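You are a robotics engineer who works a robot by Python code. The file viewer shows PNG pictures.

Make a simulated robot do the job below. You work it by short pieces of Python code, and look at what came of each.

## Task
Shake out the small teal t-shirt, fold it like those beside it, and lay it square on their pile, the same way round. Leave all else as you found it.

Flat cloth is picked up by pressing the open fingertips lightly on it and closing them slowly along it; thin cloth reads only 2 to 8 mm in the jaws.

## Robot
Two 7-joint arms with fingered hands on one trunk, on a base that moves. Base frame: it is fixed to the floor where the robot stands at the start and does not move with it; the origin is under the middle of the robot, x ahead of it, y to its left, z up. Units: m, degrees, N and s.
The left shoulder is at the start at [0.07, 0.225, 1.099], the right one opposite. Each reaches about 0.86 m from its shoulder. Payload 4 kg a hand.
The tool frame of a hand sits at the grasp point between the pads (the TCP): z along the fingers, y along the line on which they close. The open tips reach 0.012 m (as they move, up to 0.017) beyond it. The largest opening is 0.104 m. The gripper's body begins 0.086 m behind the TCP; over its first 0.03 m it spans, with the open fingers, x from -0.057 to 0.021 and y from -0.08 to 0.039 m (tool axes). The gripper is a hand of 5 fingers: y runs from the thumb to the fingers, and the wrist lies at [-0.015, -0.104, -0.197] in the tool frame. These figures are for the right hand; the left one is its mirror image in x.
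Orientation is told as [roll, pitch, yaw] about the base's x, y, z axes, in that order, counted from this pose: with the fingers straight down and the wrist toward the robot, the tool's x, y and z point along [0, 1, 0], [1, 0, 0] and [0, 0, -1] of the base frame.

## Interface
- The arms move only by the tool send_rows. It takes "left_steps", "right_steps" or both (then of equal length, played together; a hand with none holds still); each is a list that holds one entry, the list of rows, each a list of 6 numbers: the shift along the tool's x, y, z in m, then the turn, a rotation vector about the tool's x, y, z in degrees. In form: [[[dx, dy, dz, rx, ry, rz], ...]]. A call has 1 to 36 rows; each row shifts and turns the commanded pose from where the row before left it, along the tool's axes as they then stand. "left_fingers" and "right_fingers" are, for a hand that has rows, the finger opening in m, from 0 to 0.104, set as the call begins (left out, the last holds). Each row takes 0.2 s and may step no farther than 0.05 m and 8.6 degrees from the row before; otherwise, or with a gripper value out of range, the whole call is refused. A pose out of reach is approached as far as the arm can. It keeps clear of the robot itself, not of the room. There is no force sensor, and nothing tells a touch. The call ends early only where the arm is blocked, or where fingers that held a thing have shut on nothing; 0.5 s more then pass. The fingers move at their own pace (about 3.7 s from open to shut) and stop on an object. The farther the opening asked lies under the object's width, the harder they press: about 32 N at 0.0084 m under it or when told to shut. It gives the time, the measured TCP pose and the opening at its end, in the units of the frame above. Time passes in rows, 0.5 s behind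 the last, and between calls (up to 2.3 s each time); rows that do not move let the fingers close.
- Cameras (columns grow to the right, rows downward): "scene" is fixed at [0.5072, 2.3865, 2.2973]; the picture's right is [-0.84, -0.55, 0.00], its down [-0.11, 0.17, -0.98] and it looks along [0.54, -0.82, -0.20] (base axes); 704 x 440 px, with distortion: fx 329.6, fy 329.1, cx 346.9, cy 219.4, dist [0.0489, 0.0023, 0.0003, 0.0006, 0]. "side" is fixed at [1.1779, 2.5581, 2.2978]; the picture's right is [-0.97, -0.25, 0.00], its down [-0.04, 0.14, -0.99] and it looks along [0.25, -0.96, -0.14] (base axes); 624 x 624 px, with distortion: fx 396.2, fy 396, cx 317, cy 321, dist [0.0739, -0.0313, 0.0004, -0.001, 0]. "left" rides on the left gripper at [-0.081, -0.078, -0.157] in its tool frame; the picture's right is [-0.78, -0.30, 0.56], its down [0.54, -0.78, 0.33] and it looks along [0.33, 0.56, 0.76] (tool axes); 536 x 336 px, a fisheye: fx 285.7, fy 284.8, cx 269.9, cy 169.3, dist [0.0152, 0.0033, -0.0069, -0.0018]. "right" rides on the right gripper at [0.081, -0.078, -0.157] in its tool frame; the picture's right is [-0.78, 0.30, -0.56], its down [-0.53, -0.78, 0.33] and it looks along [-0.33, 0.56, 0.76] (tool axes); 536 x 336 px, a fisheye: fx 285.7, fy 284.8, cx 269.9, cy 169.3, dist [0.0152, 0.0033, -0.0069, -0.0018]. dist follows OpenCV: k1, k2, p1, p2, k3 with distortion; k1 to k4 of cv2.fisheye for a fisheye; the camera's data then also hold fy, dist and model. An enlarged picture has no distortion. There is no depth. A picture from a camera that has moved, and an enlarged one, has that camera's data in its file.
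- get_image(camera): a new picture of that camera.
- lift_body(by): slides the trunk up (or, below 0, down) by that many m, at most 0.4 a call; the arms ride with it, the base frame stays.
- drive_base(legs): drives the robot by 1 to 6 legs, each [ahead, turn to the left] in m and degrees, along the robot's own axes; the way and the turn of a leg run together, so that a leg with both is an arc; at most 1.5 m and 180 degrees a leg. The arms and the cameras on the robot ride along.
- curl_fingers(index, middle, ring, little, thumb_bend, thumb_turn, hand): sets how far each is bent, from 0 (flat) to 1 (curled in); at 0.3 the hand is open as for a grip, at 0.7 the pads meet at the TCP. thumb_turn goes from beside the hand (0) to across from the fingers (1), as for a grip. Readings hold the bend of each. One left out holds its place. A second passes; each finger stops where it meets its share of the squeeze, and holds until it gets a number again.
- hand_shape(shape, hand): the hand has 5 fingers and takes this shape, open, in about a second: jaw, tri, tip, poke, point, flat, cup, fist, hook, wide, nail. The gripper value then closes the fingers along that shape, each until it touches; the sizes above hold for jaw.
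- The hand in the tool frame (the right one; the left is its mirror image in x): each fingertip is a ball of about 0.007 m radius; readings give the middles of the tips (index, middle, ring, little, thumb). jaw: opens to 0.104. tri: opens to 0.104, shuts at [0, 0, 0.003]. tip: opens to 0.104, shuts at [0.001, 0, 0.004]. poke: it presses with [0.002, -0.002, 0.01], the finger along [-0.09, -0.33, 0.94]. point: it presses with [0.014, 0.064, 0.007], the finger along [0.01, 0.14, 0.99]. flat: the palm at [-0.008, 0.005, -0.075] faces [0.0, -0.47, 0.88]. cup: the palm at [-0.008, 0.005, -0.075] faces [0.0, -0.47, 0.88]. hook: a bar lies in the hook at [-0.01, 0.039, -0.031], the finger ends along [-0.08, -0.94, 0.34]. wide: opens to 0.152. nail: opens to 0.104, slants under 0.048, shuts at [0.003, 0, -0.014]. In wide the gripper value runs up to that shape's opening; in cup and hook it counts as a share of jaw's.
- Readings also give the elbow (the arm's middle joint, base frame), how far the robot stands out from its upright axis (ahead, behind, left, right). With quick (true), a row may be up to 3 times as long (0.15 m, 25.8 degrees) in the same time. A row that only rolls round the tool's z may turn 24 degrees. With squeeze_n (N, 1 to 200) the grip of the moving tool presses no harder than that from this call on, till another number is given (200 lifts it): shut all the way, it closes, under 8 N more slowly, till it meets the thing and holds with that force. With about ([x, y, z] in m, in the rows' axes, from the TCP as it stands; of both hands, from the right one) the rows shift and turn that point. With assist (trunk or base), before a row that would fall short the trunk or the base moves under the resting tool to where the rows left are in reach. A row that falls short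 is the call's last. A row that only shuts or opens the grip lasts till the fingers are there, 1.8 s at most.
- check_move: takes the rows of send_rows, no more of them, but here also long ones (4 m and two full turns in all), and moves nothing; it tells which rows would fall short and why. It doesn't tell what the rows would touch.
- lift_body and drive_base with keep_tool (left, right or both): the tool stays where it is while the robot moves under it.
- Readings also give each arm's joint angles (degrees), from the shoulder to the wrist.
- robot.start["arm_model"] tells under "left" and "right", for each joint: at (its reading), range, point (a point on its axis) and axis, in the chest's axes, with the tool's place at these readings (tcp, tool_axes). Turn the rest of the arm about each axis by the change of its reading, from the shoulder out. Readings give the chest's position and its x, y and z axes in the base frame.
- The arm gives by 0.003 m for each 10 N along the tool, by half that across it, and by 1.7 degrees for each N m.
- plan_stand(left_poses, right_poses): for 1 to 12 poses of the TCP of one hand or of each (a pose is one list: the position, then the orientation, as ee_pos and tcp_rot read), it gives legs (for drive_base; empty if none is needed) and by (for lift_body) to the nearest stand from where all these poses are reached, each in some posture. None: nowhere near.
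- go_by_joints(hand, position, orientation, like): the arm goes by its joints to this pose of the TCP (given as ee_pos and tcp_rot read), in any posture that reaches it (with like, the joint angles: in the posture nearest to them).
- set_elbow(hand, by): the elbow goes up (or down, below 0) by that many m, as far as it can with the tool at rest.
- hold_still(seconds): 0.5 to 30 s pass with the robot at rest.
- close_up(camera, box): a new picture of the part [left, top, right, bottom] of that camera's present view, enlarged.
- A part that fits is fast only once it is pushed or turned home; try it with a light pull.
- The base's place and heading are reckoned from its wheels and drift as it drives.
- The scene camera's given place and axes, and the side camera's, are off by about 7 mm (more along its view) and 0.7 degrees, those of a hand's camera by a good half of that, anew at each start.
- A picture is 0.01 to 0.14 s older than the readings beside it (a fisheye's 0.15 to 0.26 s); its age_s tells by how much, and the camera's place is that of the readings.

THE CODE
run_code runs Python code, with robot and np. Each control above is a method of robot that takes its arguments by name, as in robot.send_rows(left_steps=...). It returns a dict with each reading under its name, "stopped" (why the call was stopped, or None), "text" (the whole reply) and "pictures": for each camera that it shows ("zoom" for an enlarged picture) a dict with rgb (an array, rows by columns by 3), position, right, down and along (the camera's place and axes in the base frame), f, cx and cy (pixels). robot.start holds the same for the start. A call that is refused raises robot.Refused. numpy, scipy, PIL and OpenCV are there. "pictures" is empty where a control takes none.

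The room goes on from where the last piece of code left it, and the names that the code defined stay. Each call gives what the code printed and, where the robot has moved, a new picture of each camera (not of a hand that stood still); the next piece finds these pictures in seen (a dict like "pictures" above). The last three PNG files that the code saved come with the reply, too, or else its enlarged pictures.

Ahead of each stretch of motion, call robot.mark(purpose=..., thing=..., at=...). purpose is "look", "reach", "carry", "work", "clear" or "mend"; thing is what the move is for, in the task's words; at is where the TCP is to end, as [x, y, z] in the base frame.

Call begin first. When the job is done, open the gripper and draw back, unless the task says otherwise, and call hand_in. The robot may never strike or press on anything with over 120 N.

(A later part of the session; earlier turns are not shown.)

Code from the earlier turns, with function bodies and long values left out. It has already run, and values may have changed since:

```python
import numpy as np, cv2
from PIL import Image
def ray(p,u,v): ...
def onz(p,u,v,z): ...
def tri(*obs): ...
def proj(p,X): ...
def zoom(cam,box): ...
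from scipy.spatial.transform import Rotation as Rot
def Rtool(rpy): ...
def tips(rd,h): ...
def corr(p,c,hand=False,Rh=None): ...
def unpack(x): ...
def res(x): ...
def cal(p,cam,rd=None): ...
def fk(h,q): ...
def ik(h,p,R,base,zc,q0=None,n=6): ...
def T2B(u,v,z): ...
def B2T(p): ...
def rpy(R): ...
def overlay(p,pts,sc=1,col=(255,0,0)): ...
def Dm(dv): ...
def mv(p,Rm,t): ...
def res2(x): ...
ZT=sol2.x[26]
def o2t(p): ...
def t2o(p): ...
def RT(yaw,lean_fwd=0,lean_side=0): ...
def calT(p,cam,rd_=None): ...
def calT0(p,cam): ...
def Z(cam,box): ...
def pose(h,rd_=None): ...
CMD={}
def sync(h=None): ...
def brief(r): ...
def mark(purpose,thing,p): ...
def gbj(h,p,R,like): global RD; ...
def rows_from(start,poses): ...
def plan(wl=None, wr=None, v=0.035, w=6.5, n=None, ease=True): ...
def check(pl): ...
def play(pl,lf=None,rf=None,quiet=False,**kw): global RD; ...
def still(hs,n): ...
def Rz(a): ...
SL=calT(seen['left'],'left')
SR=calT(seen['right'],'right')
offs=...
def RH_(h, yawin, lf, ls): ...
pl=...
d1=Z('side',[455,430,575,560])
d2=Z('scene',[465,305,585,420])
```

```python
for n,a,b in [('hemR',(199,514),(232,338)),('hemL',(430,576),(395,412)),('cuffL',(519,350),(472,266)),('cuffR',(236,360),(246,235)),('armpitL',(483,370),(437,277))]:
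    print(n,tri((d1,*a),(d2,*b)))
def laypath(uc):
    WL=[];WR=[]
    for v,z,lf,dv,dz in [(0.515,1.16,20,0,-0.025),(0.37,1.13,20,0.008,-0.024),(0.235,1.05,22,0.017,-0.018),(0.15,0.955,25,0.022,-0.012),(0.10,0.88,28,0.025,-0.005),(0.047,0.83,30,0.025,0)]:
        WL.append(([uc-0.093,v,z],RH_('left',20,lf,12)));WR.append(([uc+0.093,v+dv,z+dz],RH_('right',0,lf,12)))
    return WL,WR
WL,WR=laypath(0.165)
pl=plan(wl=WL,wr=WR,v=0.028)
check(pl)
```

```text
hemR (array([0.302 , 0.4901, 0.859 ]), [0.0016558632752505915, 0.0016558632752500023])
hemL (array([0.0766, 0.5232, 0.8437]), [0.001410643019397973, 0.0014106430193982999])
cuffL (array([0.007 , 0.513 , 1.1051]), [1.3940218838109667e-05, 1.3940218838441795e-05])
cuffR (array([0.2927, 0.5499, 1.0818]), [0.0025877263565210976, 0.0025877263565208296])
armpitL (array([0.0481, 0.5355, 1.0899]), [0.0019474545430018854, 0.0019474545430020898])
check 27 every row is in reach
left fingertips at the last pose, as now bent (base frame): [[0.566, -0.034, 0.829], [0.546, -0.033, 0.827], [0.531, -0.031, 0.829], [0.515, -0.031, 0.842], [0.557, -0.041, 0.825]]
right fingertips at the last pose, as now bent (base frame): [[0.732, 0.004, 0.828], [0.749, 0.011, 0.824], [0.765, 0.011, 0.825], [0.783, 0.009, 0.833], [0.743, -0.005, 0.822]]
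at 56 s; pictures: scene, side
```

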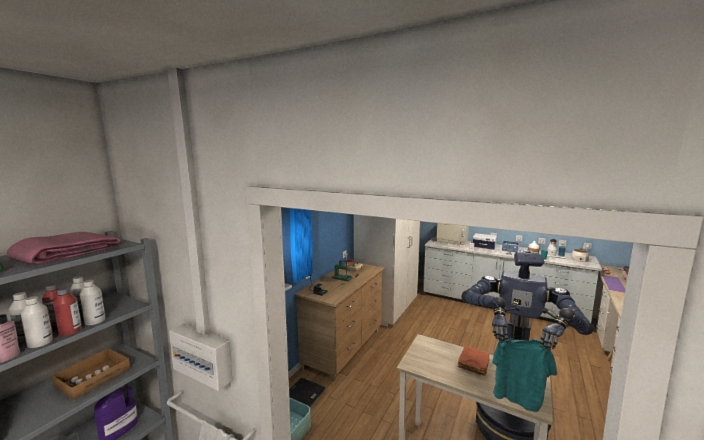

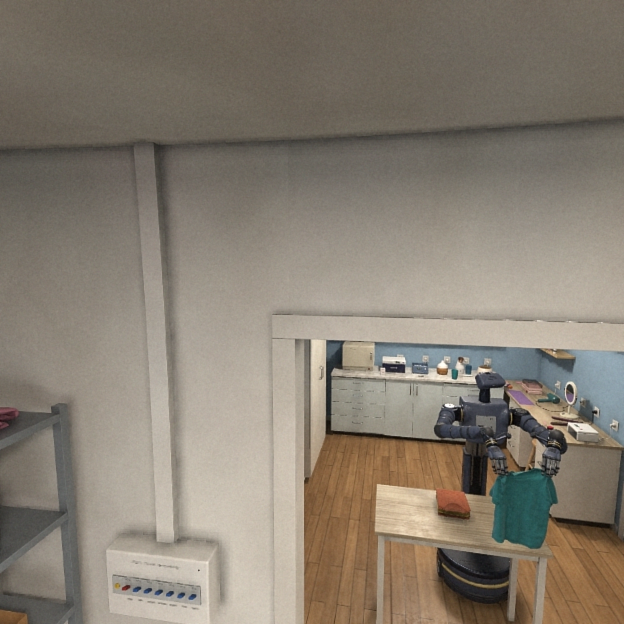

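```python
uc=0.165;WL=[];WR=[]
for v,z,lf,dv,dz in [(0.54,1.215,20,0,-0.03),(0.52,1.15,20,0,-0.033),(0.37,1.125,20,0.011,-0.031),(0.245,1.05,22,0.022,-0.024),(0.175,0.975,25,0.029,-0.017)]:
    WL.append(([uc-0.092,v,z],RH_('left',25,lf,12)));WR.append(([uc+0.092,v+dv,z+dz],RH_('right',0,lf,12)))
pl=plan(wl=WL,wr=WR,v=0.028)
play(pl)
d1=Z('side',[450,450,560,570]);d2=Z('scene',[455,325,575,425])
```

```text
t=62.2 stopped=None 
 left p=[0.0735 0.1742 0.9743] rpy=[  0.5 -27.4  62.3] gap=0.0000 q=[  7.  52. -39. 138.   5. -47.  43.] err=[ 0.0005 -0.0008 -0.0007]
 right p=[0.256  0.2039 0.9582] rpy=[ 11.9 -25.   90.1] gap=0.0000 q=[ 50.  40. -89. 130. -12. -81.  97.] err=[-0.001  -0.0001  0.0002] 
 chest z 1.2677 [] {"left joints allow a turn about the tool's z of": [290.0, -100.0], "right joints allow a turn about the tool's z of": [70.0, -340.0]}
at 62 s; pictures: scene, right, left, side, 090_zoom.png, 091_zoom.png
```

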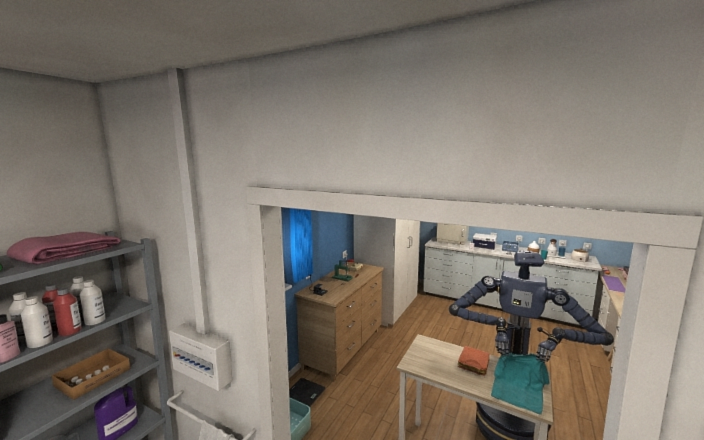

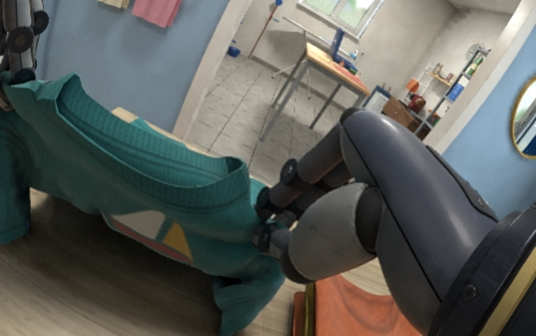

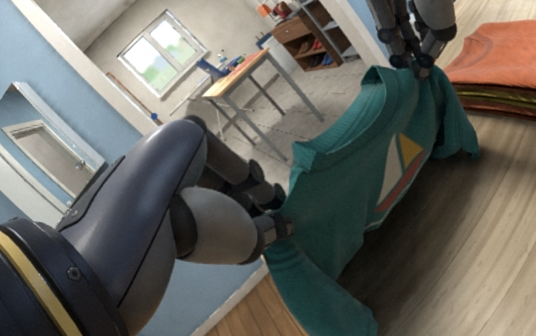

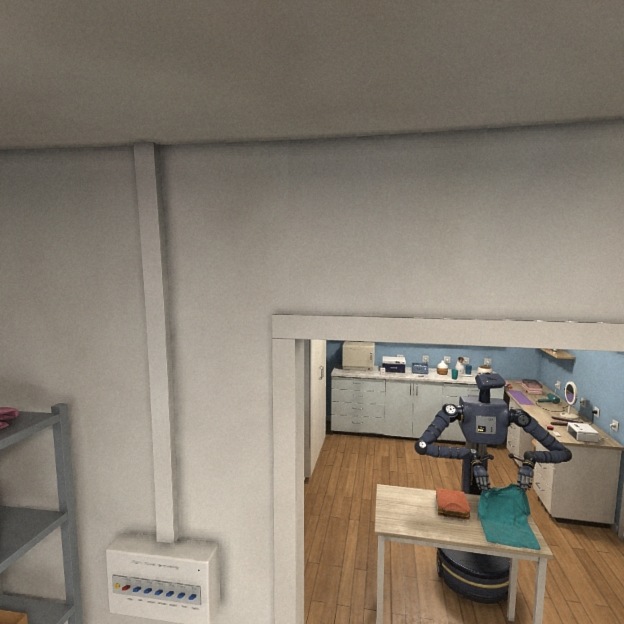

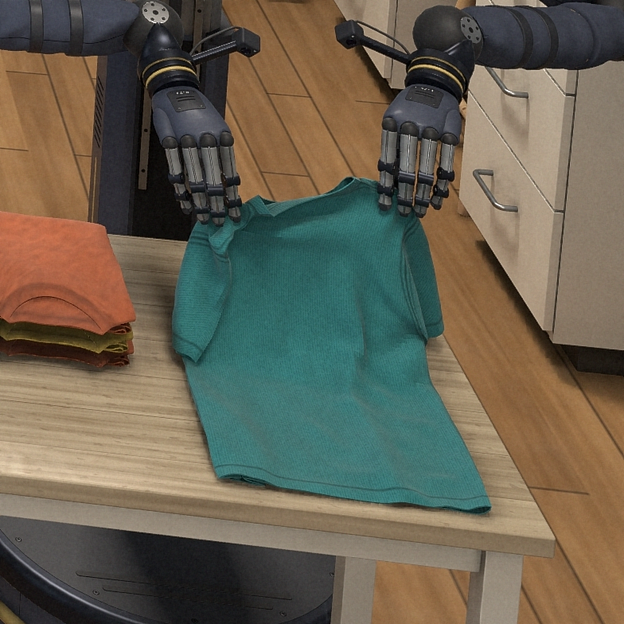

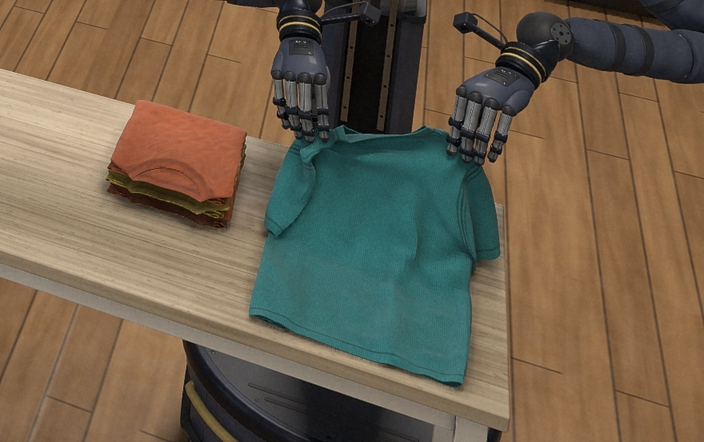

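```python
def ortho(p,z=None,ur=(-0.08,0.58),vr=(-0.06,0.52),s=1200,grid=True):
    z=ZT+0.006 if z is None else z
    us=np.arange(ur[0],ur[1],1/s);vs=np.arange(vr[1],vr[0],-1/s);U,V=np.meshgrid(us,vs)
    X=np.stack([U.ravel(),V.ravel(),np.full(U.size,z)],1);uv=proj(p,X).astype(np.float32)
    if p.get('model')!='fisheye': uv[(X-p['position'])@p['along']<=0]=-10
    im=cv2.remap(p['rgb'],uv[:,0].reshape(U.shape),uv[:,1].reshape(U.shape),cv2.INTER_CUBIC)
    if grid:
        g=im.copy()
        for u in np.arange(np.ceil(ur[0]/0.05)*0.05,ur[1],0.05):
            x=int(round((u-ur[0])*s));cv2.line(g,(x,0),(x,im.shape[0]),(255,255,255),1);cv2.putText(im,'%.2f'%u,(x-14,12),0,0.38,(255,255,0),1)
        for v in np.arange(np.ceil(vr[0]/0.05)*0.05,vr[1],0.05):
            y=int(round((vr[1]-v)*s));cv2.line(g,(0,y),(im.shape[1],y),(255,255,255),1);cv2.putText(im,'%.2f'%v,(2,y+4),0,0.38,(255,255,0),1)
        im=cv2.addWeighted(im,0.75,g,0.25,0)
    return im
Image.fromarray(np.hstack([ortho(d1),ortho(d2)])).save('a.png')
for n,a,b in [('hemR',(216,476),(249,314)),('hemL',(490,508),(463,385)),('cuffL',(443,333),(499,256)),('cuffR',(197,363),(277,238))]:
    print(n,tri((d1,*a),(d2,*b)))
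```

```text
hemR (array([0.314 , 0.4477, 0.8016]), [0.0006758695635518895, 0.0006758695635519511])
hemL (array([0.0535, 0.4571, 0.8067]), [0.0011996138214780863, 0.0011996138214780238])
cuffL (array([0.0107, 0.174 , 0.8195]), [0.001366980983197583, 0.0013669809831973535])
cuffR (array([0.2969, 0.2752, 0.814 ]), [0.0007917970420197516, 0.0007917970420202136])
at 62 s; pictures: a.png
```

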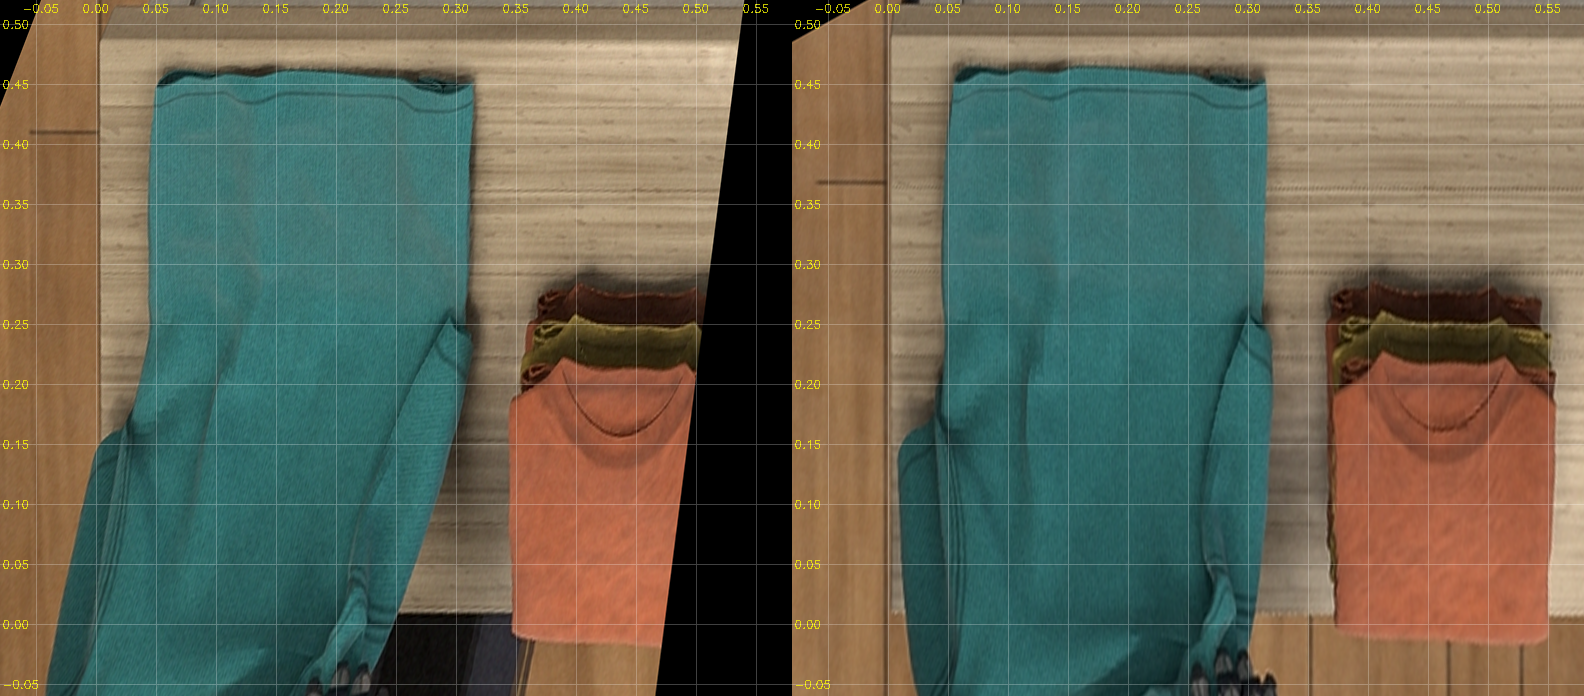

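```python
WL=[];WR=[]
for v,z,lf,dv,dz,uc in [(0.125,0.915,27,0.032,-0.011,0.167),(0.082,0.862,29,0.035,-0.005,0.169),(0.047,0.825,30,0.036,0,0.17)]:
    WL.append(([uc-0.093,v,z],RH_('left',18,lf,10)));WR.append(([uc+0.093,v+dv,z+dz],RH_('right',0,lf,10)))
pl=plan(wl=WL,wr=WR,v=0.022)
play(pl)
d1=Z('side',[460,460,560,560]);d2=Z('scene',[465,335,570,425])
```

```text
t=66.4 stopped=None 
 left p=[0.0782 0.0455 0.8252] rpy=[  0.9 -31.8  68.8] gap=0.0000 q=[-40.  29. -25. 124. -58. -16.  65.] err=[ 0.0012 -0.0015  0.0002]
 right p=[0.2624 0.0826 0.8259] rpy=[ 10.1 -30.   90.2] gap=0.0000 q=[  28.   37. -105.  119.  -49.  -86.  111.] err=[-0.0006 -0.0004  0.0009] 
 chest z 1.2684 [] {"left joints allow a turn about the tool's z of": [280.0, -50.0], "right joints allow a turn about the tool's z of": [130.0, -130.0]}
at 66 s; pictures: scene, right, left, side, 094_zoom.png, 095_zoom.png
```

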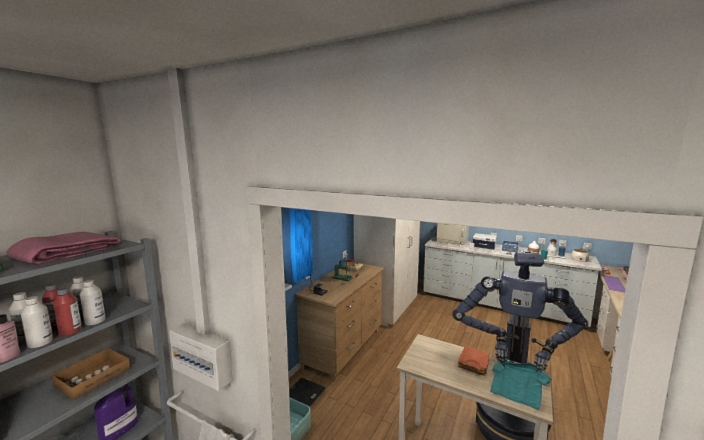

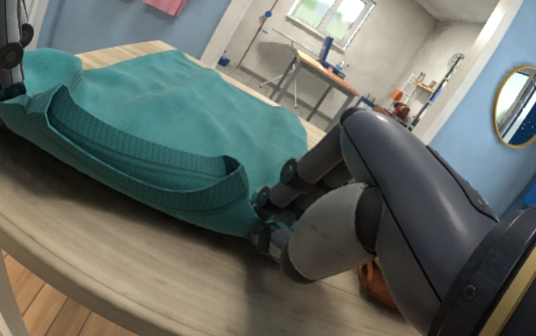

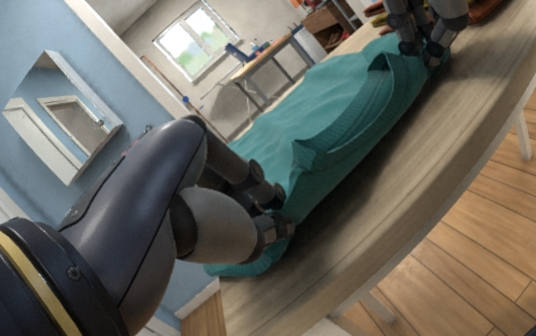

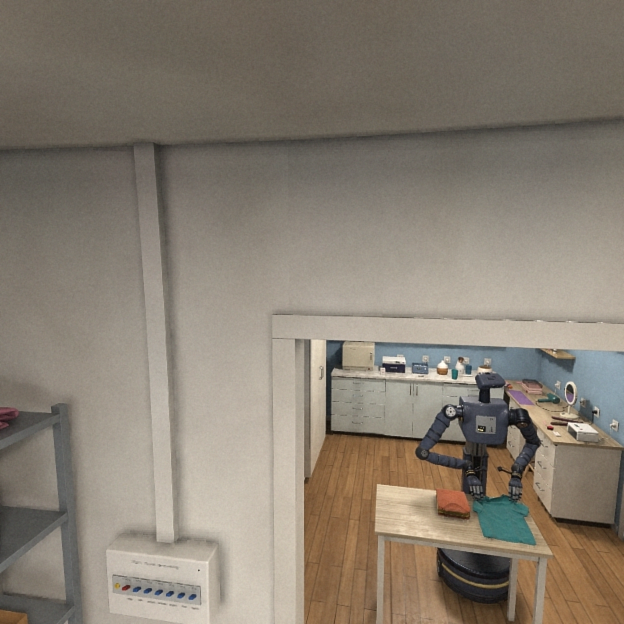

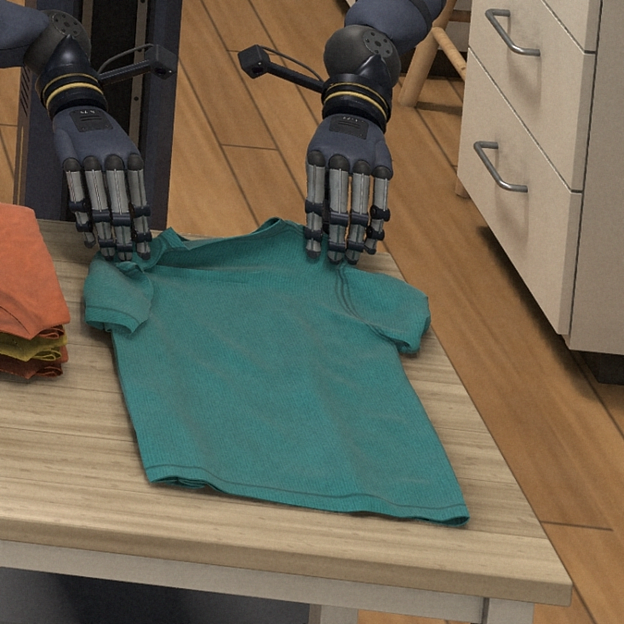

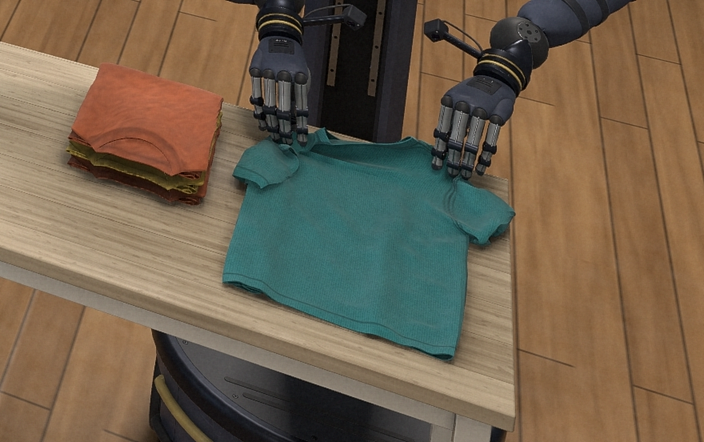

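```python
Image.fromarray(np.hstack([ortho(d1),ortho(d2)])).save('a.png')
e1=Z('side',[470,490,520,545]);e2=Z('scene',[485,355,525,400])
```

```text
at 69 s; pictures: a.png
```

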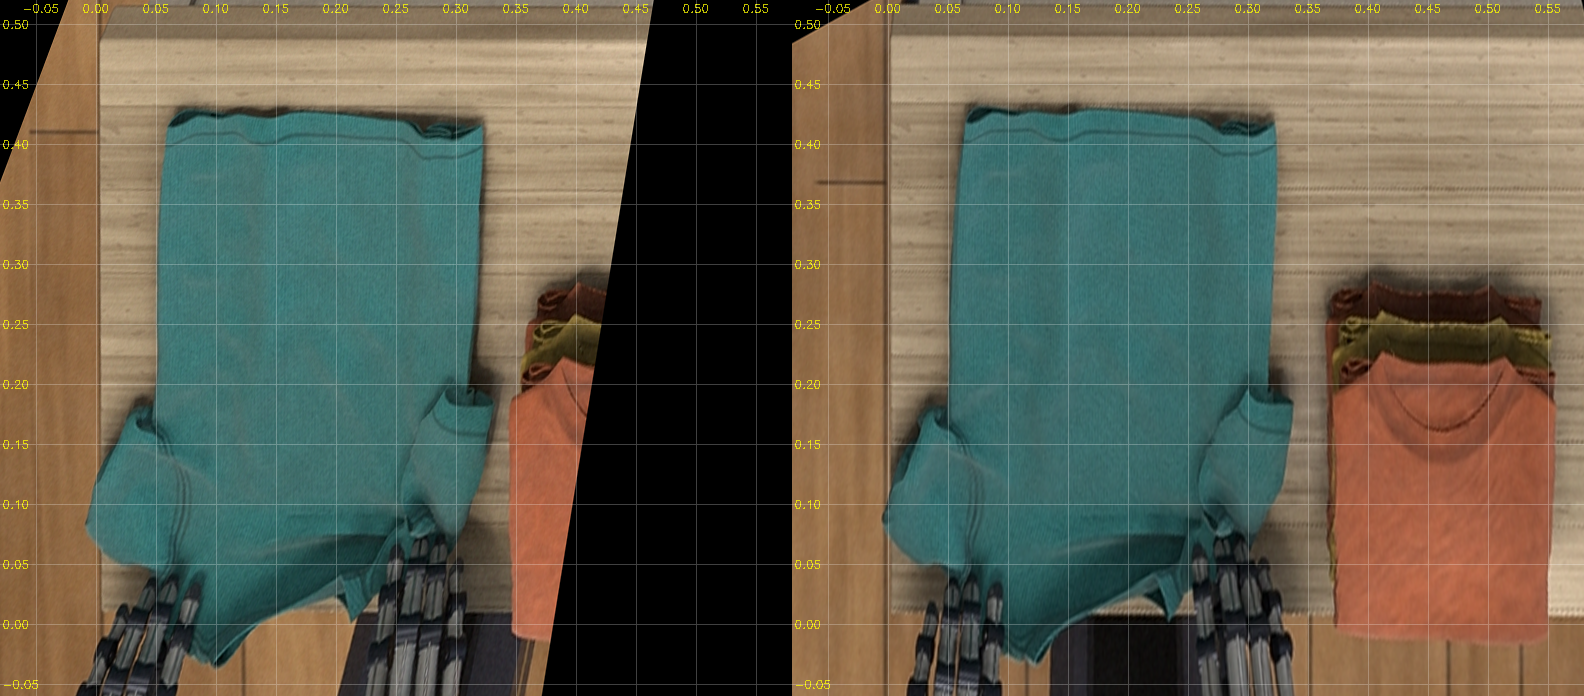

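```python
mark('clear','small teal t-shirt',[0.05,0.06,0.95])
play(still(['left','right'],1),lf=0.035,rf=0.035,quiet=True)
pl=plan(wl=[([0.075,0.0,0.83],RH_('left',18,30,10)),([0.065,-0.015,0.875],RH_('left',22,22,8)),([0.04,0.05,0.96],RH_('left',35,5,0))],
        wr=[([0.265,0.03,0.83],RH_('right',0,30,10)),([0.27,0.01,0.875],RH_('right',8,22,8)),([0.30,0.08,0.96],RH_('right',30,5,0))],v=0.025)
check(pl)
play(pl,lf=0.055,rf=0.055)
d1=Z('side',[465,475,550,555]);d2=Z('scene',[478,350,560,418])
Image.fromarray(np.hstack([ortho(d1),ortho(d2)])).save('a.png')
Image.fromarray(d1['rgb']).save('b.png');Image.fromarray(d2['rgb']).save('c.png')
```

```text
check 11 left hand would fall short: row 6, 7, 8, 9, 10, 11 (row 6: joint 4 at its end (1 is at the shoulder); short by 0.003 m and 1.0 degrees; the last pose is in reach with the trunk moved by 0.1 m; with assist the robot looks for a place from which the rows are in reach)
right hand would fall short: row 7, 8, 9, 10, 11 (row 7: the arm would meet the robot's body; short by 0.014 m and 4.0 degrees; the last pose is in reach with the trunk moved by 0.05 m; with assist the robot looks for a place from which the rows are in reach)
left fingertips at the last pose, as now bent (base frame): [[0.542, -0.02, 0.958], [0.527, -0.012, 0.959], [0.513, -0.004, 0.963], [0.5, 0.004, 0.976], [0.511, -0.062, 0.955]]
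right fingertips at the last pose, as now bent (base frame): [[0.76, 0.034, 0.958], [0.775, 0.043, 0.96], [0.787, 0.053, 0.963], [0.799, 0.063, 0.976], [0.795, -0.004, 0.955]]
t=71.9 stopped=None 
 left p=[ 0.0619 -0.0143  0.886 ] rpy=[  2.  -21.2  64.4] gap=0.0554 q=[-44.  49. -31. 144. -39. -37.  54.] err=[ 0.0219 -0.0643 -0.074 ]
 right p=[0.2731 0.0106 0.8895] rpy=[  2.9 -20.4 102.3] gap=0.0550 q=[  30.   42. -110.  141.  -41.  -93.   92.] err=[-0.0269 -0.0694 -0.0705] 
 chest z 1.2685 [] {'left hand out of reach, approached as far as the arm can': 'row 6 (row 6: joint 4 at its end (1 is at the shoulder); short by 0.003 m and 1.0 degrees)', "left joints allow a turn about the tool's z of": [230.0, -60.0], "right joints allow a turn about the tool's z of": [40.0, -120.0]}
Traceback (most recent call last):
  File "code38", line 7, in <module>
    play(pl,lf=0.055,rf=0.055)
    ~~~~^^^^^^^^^^^^^^^^^^^^^^
  File "code19", line 57, in play
    if bad: brief(RD);raise RuntimeError('stopped or short')
                      ^^^^^^^^^^^^^^^^^^^^^^^^^^^^^^^^^^^^^^
RuntimeError: stopped or short
at 72 s; pictures: scene, right, left, side
```

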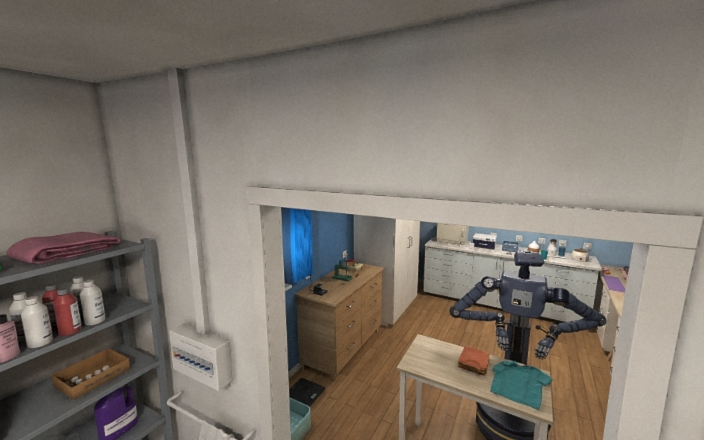

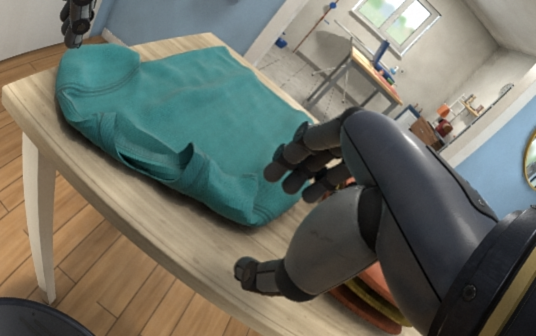

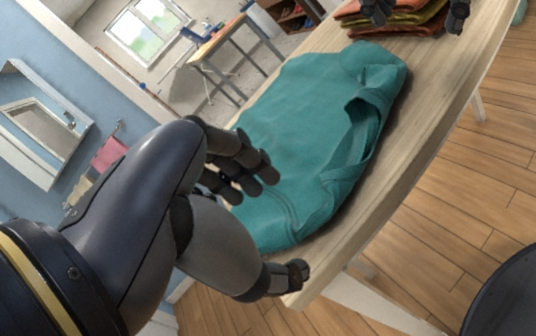

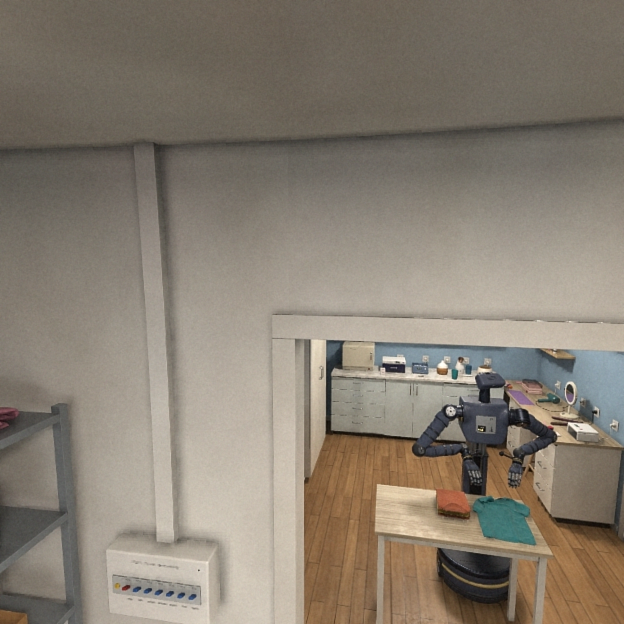

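```python
sync()
def look(boxs=[465,480,550,555],boxc=[478,350,560,418],save=True):
    global d1,d2
    d1=Z('side',boxs);d2=Z('scene',boxc)
    if save:
        Image.fromarray(np.hstack([ortho(d1),ortho(d2)])).save('a.png')
        Image.fromarray(np.hstack([d1['rgb'],cv2.resize(d2['rgb'],(994,624),interpolation=cv2.INTER_CUBIC)])).save('b.png')
look()
e1=Z('right',[40,20,320,240]);e2=Z('left',[220,20,430,270])
Image.fromarray(np.hstack([e1['rgb'],e2['rgb']])).save('c.png')
```

```text
at 72 s; pictures: a.png, b.png, c.png
```

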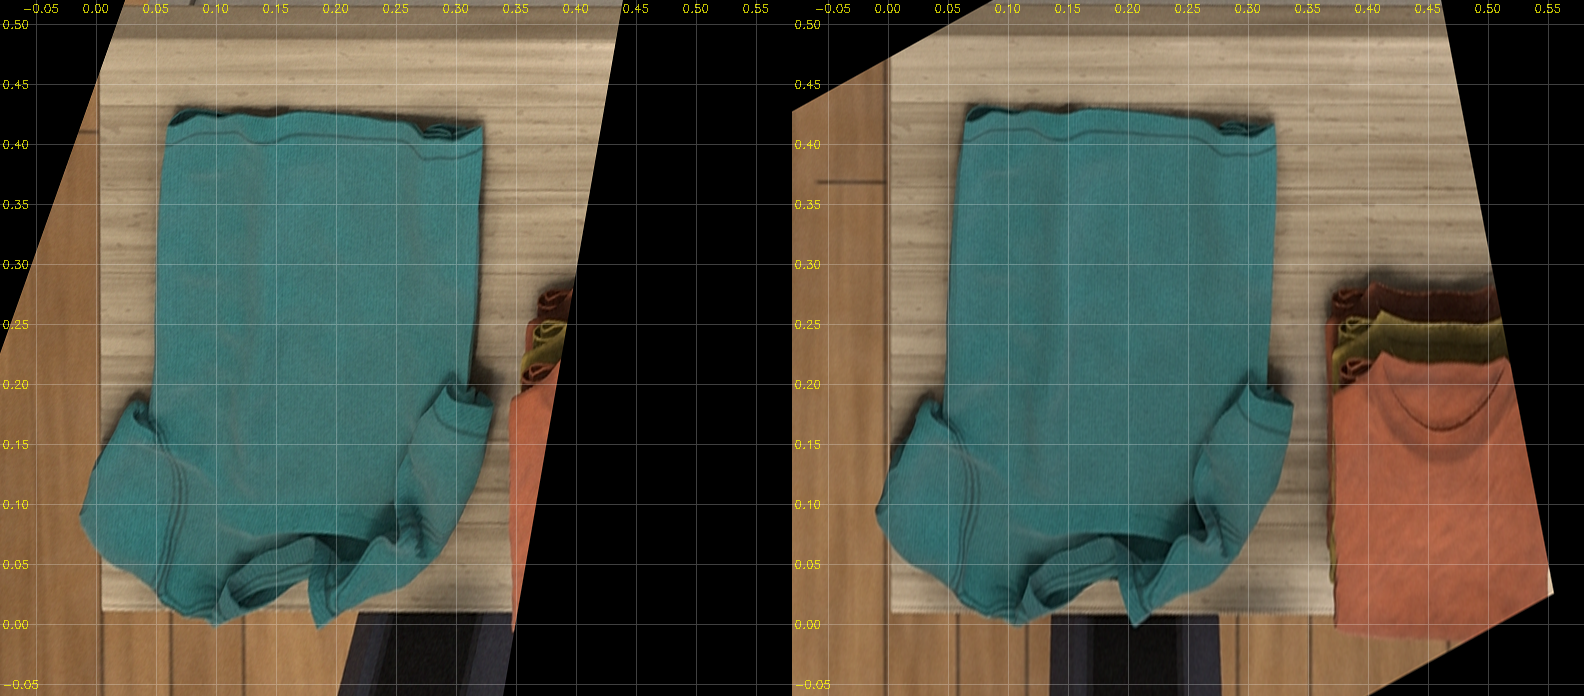

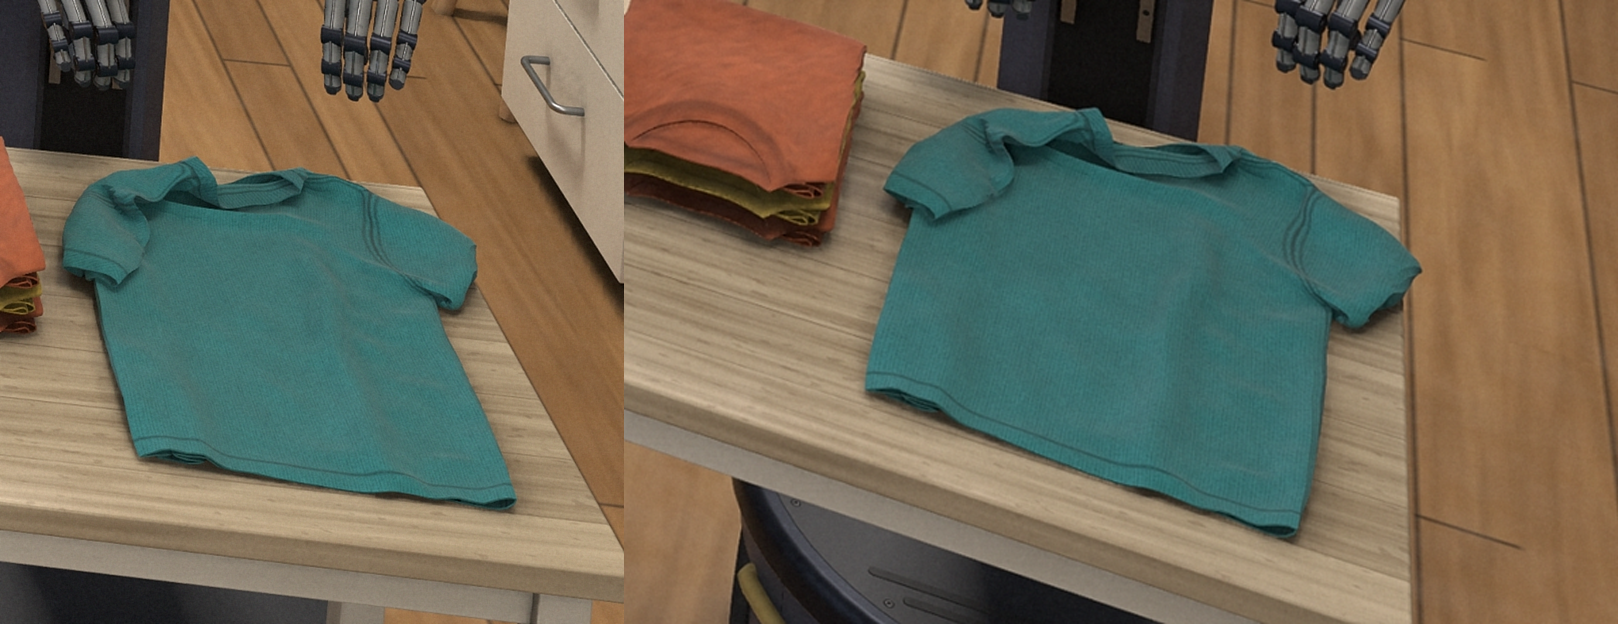

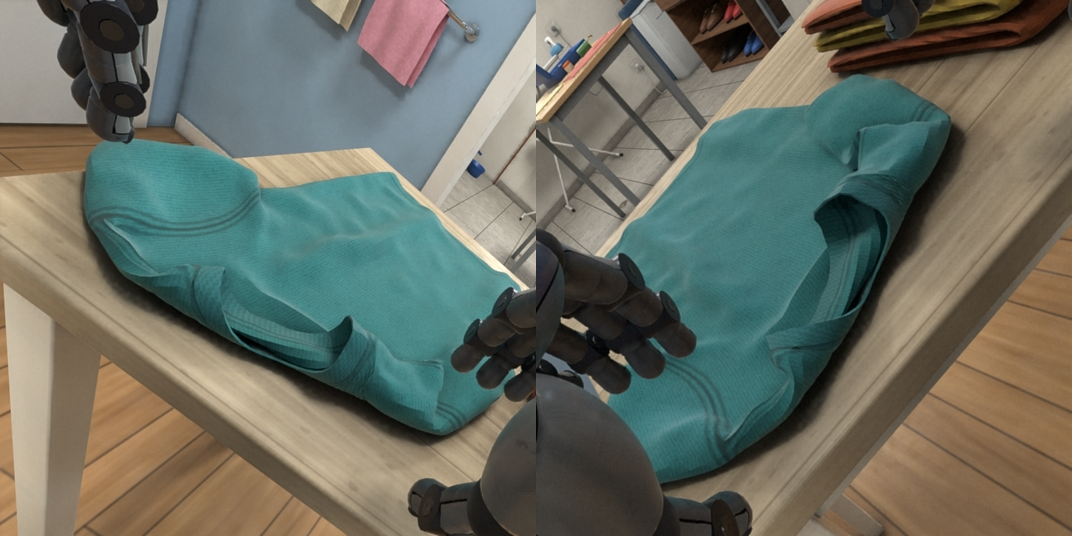

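```python
f1=Z('right',[150,110,300,240]);f2=Z('left',[320,30,420,140]);f3=Z('right',[45,35,175,175]);f4=Z('left',[240,130,385,265])
f5=Z('side',[470,488,505,520]);f6=Z('scene',[488,355,523,383]);f7=Z('side',[500,490,535,522]);f8=Z('scene',[520,360,555,390])
Image.fromarray(np.hstack([f1['rgb'],f2['rgb']])).save('a.png');Image.fromarray(np.hstack([f3['rgb'],f4['rgb']])).save('b.png')
Image.fromarray(np.vstack([np.hstack([f5['rgb'],f7['rgb'],np.zeros((624,160,3),np.uint8)]),np.hstack([f6['rgb'],f8['rgb']])])).save('c.png')
```

```text
at 72 s; pictures: a.png, b.png, c.png
```

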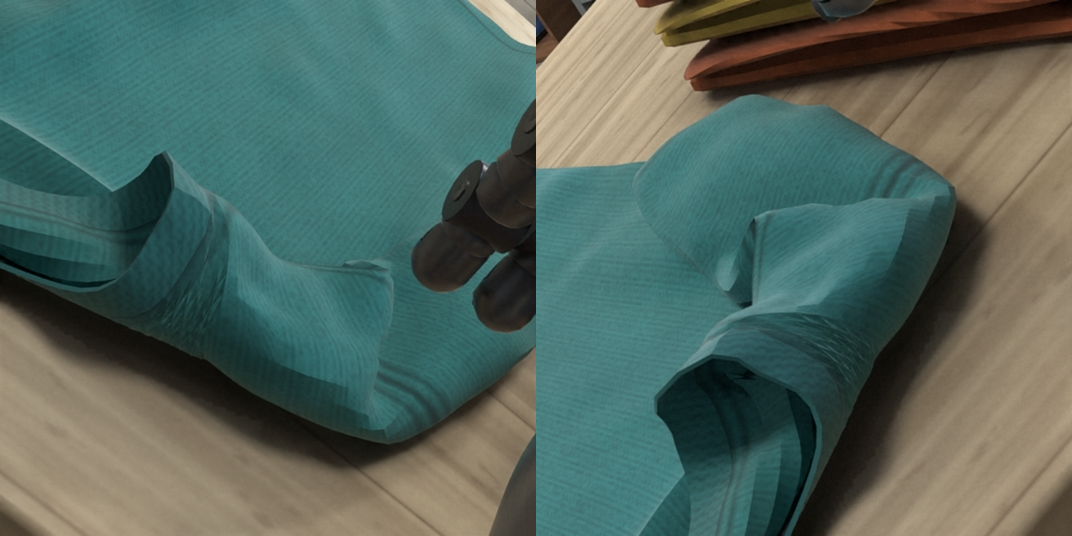

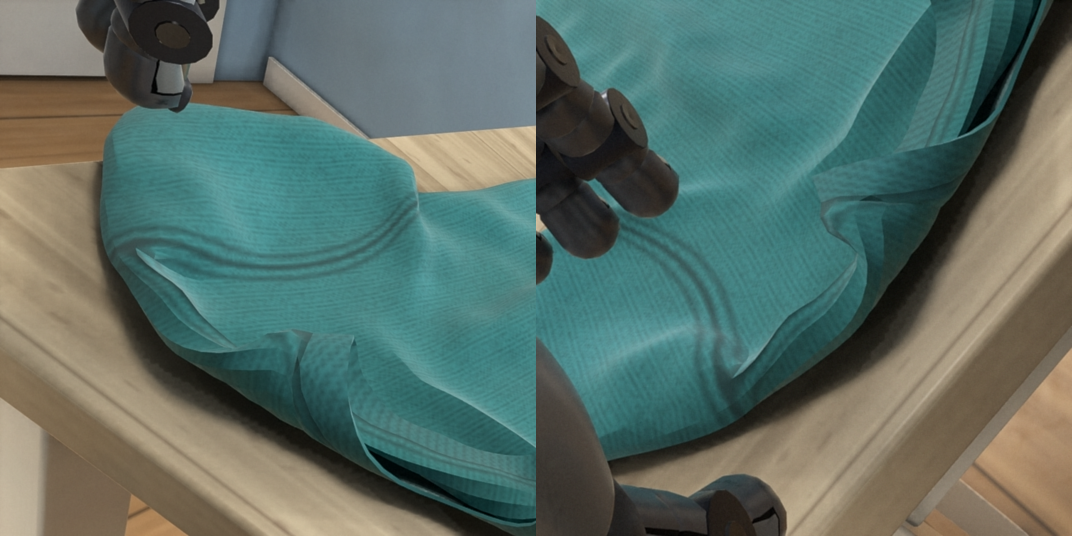

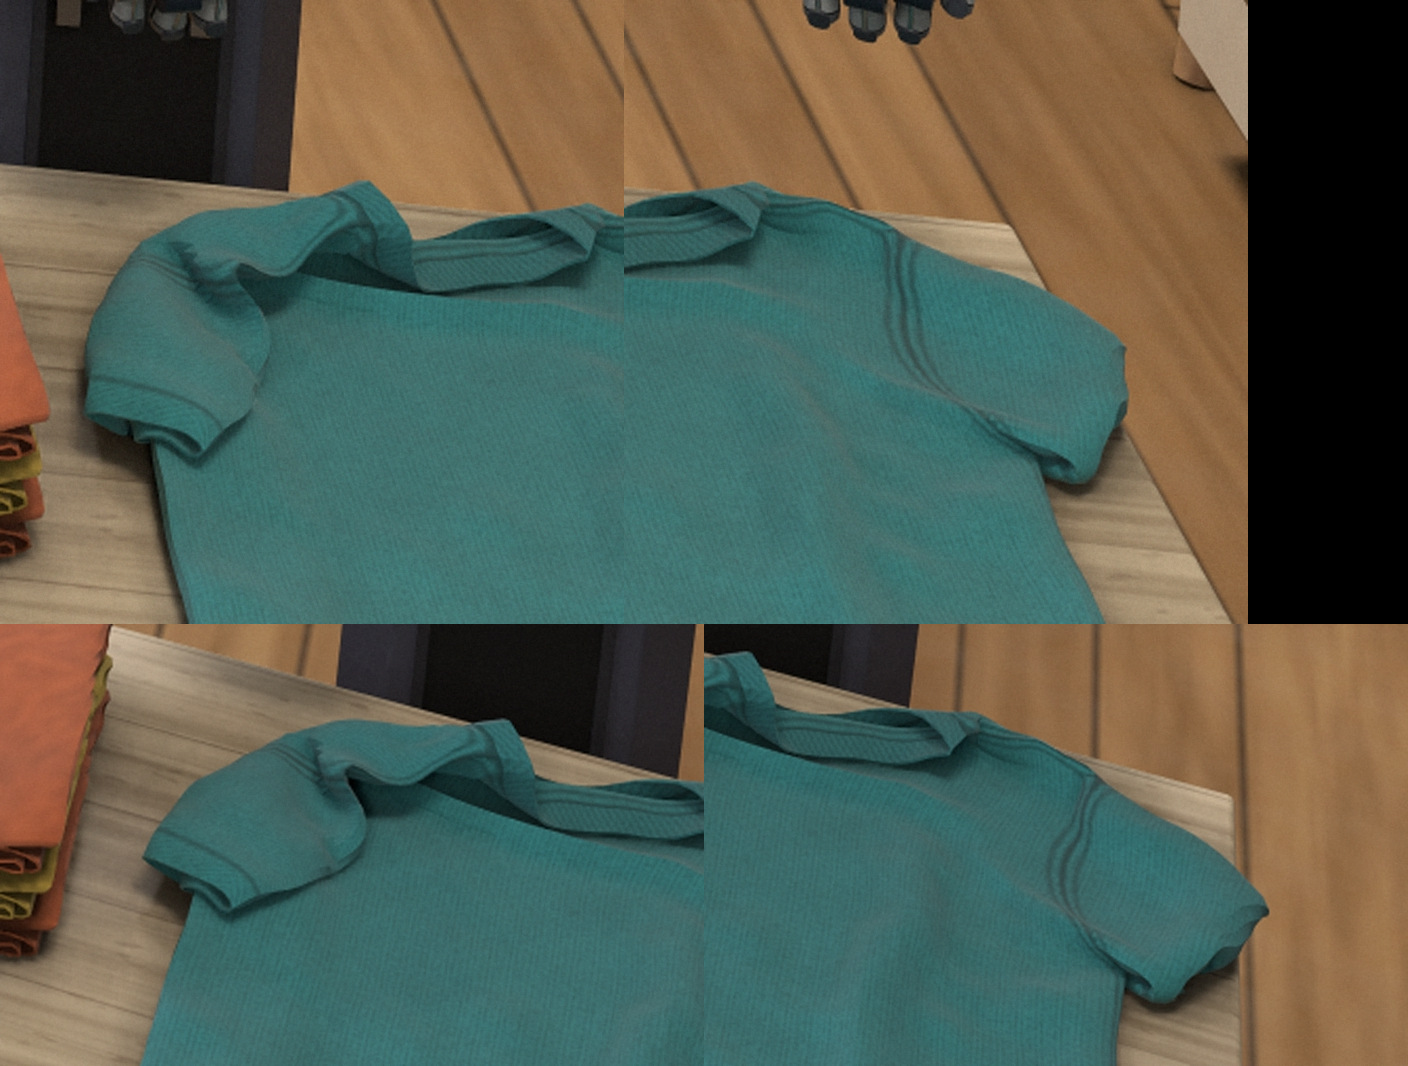

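```python
q={}
q['NR']=tri((f1,166,152),(f2,121,402));q['SR']=tri((f1,392,262),(f2,216,220));q['mR']=tri((f1,272,258),(f2,215,308))
q['NL']=tri((f3,355,338),(f4,279,175));q['SL']=tri((f3,138,250),(f4,199,376));q['mL']=tri((f3,232,349),(f4,322,255))
q['bendR']=tri((f1,388,442),(f2,418,190))
q['cuffR_in']=tri((f5,203,456),(f6,232,288));q['cuffR_out']=tri((f5,84,412),(f6,143,235))
q['cuffL_out']=tri((f7,502,348),(f8,565,287));q['cuffL_in']=tri((f7,462,484),(f8,458,380))
q['pitL']=tri((f7,415,455),(f8,415,338))
for k in q:print(k,q[k])
print(np.linalg.norm(q['NR'][0]-q['mR'][0])+np.linalg.norm(q['SR'][0]-q['mR'][0]),np.linalg.norm(q['NL'][0]-q['mL'][0])+np.linalg.norm(q['SL'][0]-q['mL'][0]))
```

```text
NR (array([0.1931, 0.0888, 0.8362]), [0.0021960090149925355, 0.0021960090149922952])
SR (array([0.2655, 0.1221, 0.8322]), [0.0030985699580796055, 0.003098569958079725])
mR (array([0.2348, 0.0946, 0.8273]), [0.0009577413194552815, 0.0009577413194553329])
NL (array([0.1169, 0.0655, 0.8211]), [0.0015383736583269264, 0.001538373658326968])
SL (array([0.057 , 0.043 , 0.8143]), [0.0016179371874145761, 0.0016179371874145774])
mL (array([0.1046, 0.0302, 0.82  ]), [0.0013620514227927866, 0.0013620514227927693])
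bendR (array([0.2978, 0.0832, 0.8087]), [0.0013399555450172283, 0.0013399555450171053])
cuffR_in (array([0.2978, 0.2279, 0.8195]), [0.0003187579652704225, 0.0003187579652703413])
cuffR_out (array([0.3357, 0.2021, 0.8158]), [0.0007587148374589841, 0.000758714837459])
cuffL_out (array([-0.0105,  0.1039,  0.81  ]), [0.0005169613610838306, 0.0005169613610839541])
cuffL_in (array([0.0311, 0.1924, 0.8071]), [0.0001485229064694639, 0.00014852290646901581])
pitL (array([0.0486, 0.1913, 0.8185]), [0.001646410177182658, 0.0016464101771834529])
0.08450268944945885 0.08707222917872445
at 72 s; pictures: none, as the robot has not moved
```

```python
def check(pl,verbose=True):
    N=len(next(iter(pl.values())));k=int(np.ceil(N/36));idx=sorted(set(list(range(k-1,N,k))+[N-1]))[-36:]
    r=robot.check_move(**{h+'_steps':[rows_from(CMD[h],[pl[h][i] for i in idx])] for h in pl})
    t='\n'.join(l for l in r['text'].split('\n') if 'fingertips at' not in l)
    ok='every row is in reach' in t and 'short' not in t
    if verbose or not ok:print('check',N,t)
    return ok
def go(wl=None,wr=None,v=0.035,w=6.5,n=None,ease=True,**kw):
    pl=plan(wl,wr,v,w,n,ease)
    if not check(pl,False): raise RuntimeError('not in reach; nothing moved')
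    play(pl,**kw)
gL=np.array([0.109,0.040,0.817]);gR=np.array([0.245,0.088,0.823])
RgL=RH_('left',15,0,5);RgR=RH_('right',25,0,5)
WL=[(gL+[-0.01,0,0.06],RgL),(gL,RgL),([0.11,0.02,0.835],RH_('left',10,25,8)),([0.115,-0.01,0.815],RH_('left',10,55,10))]
WR=[(gR+[0.005,-0.01,0.06],RgR),(gR,RgR),([0.265,0.05,0.845],RH_('right',10,25,8)),([0.283,0.01,0.82],RH_('right',5,55,10))]
check(plan(WL,WR))
```

```text
check 16 left hand would fall short: row 2, 3 (row 2: joint 4 at its end (1 is at the shoulder); short by 0.02 m and 5.0 degrees; another posture of the arm reaches the last pose; with assist the robot looks for a place from which the rows are in reach)
right hand would fall short: row 2 (row 2: the arm would meet the robot's body; short by 0.012 m and 3.0 degrees; another posture of the arm reaches the last pose; with assist the robot looks for a place from which the rows are in reach)
at 72 s; pictures: scene, side
```

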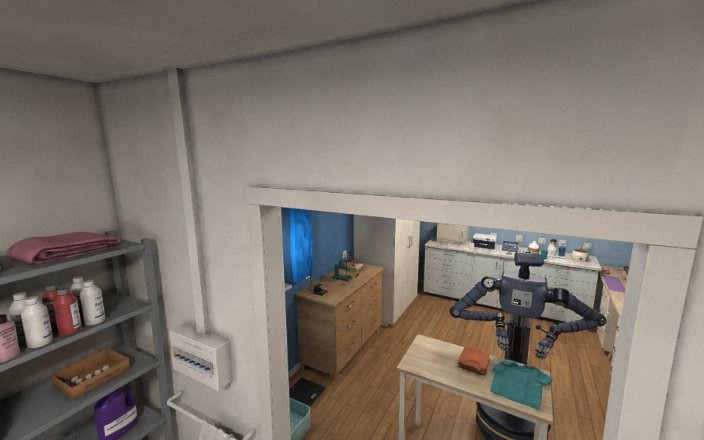

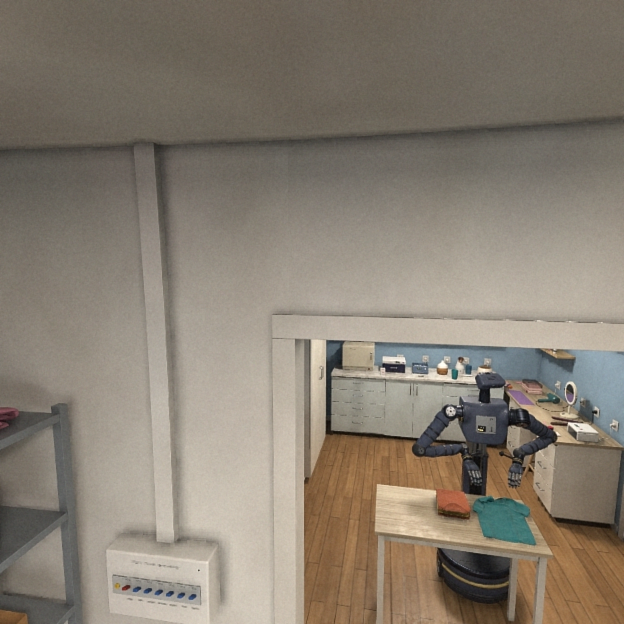

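```python
mark('reach','small teal t-shirt',gR)
RD=robot.lift_body(by=0.07);sync()
WL=[(gL+[-0.004,0,0.045],RgL),(gL,RgL),([0.11,0.02,0.835],RH_('left',10,25,8)),([0.115,-0.01,0.815],RH_('left',10,50,10))]
WR=[(gR+[0.002,-0.003,0.045],RgR),(gR,RgR),([0.265,0.05,0.845],RH_('right',10,25,8)),([0.283,0.01,0.82],RH_('right',5,50,10))]
check(plan(WL,WR))
go(WL[:1],WR[:1],v=0.025)
g1=Z('left',[200,120,420,336]);g2=Z('right',[116,120,336,336])
def tipmarks(h,p,R,gap): return [p,p+R@[0,gap/2+0.007,0.003],p+R@[0,-gap/2-0.007,0.003]]
Image.fromarray(np.hstack([overlay(g1,tipmarks('left',gL,RgL,0.055)),overlay(g2,tipmarks('right',gR,RgR,0.055))])).save('a.png')
```

```text
check 15 every row is in reach
t=75.3 stopped=None 
 left p=[0.1054 0.0389 0.8621] rpy=[-4.7 -1.2 75.1] gap=0.0554 q=[-16.  32. -42. 127.  -9. -60.  42.] err=[ 0.0004 -0.0011  0.0001]
 right p=[0.2475 0.0843 0.8684] rpy=[  4.8  -2.1 114.7] gap=0.0550 q=[  46.   40. -104.  121.   -2.  -62.   85.] err=[ 0.0005 -0.0007  0.0004] 
 chest z 1.338 [] {"left joints allow a turn about the tool's z of": [300.0, -70.0], "right joints allow a turn about the tool's z of": [70.0, -80.0]}
at 75 s; pictures: scene, right, left, side, a.png
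```

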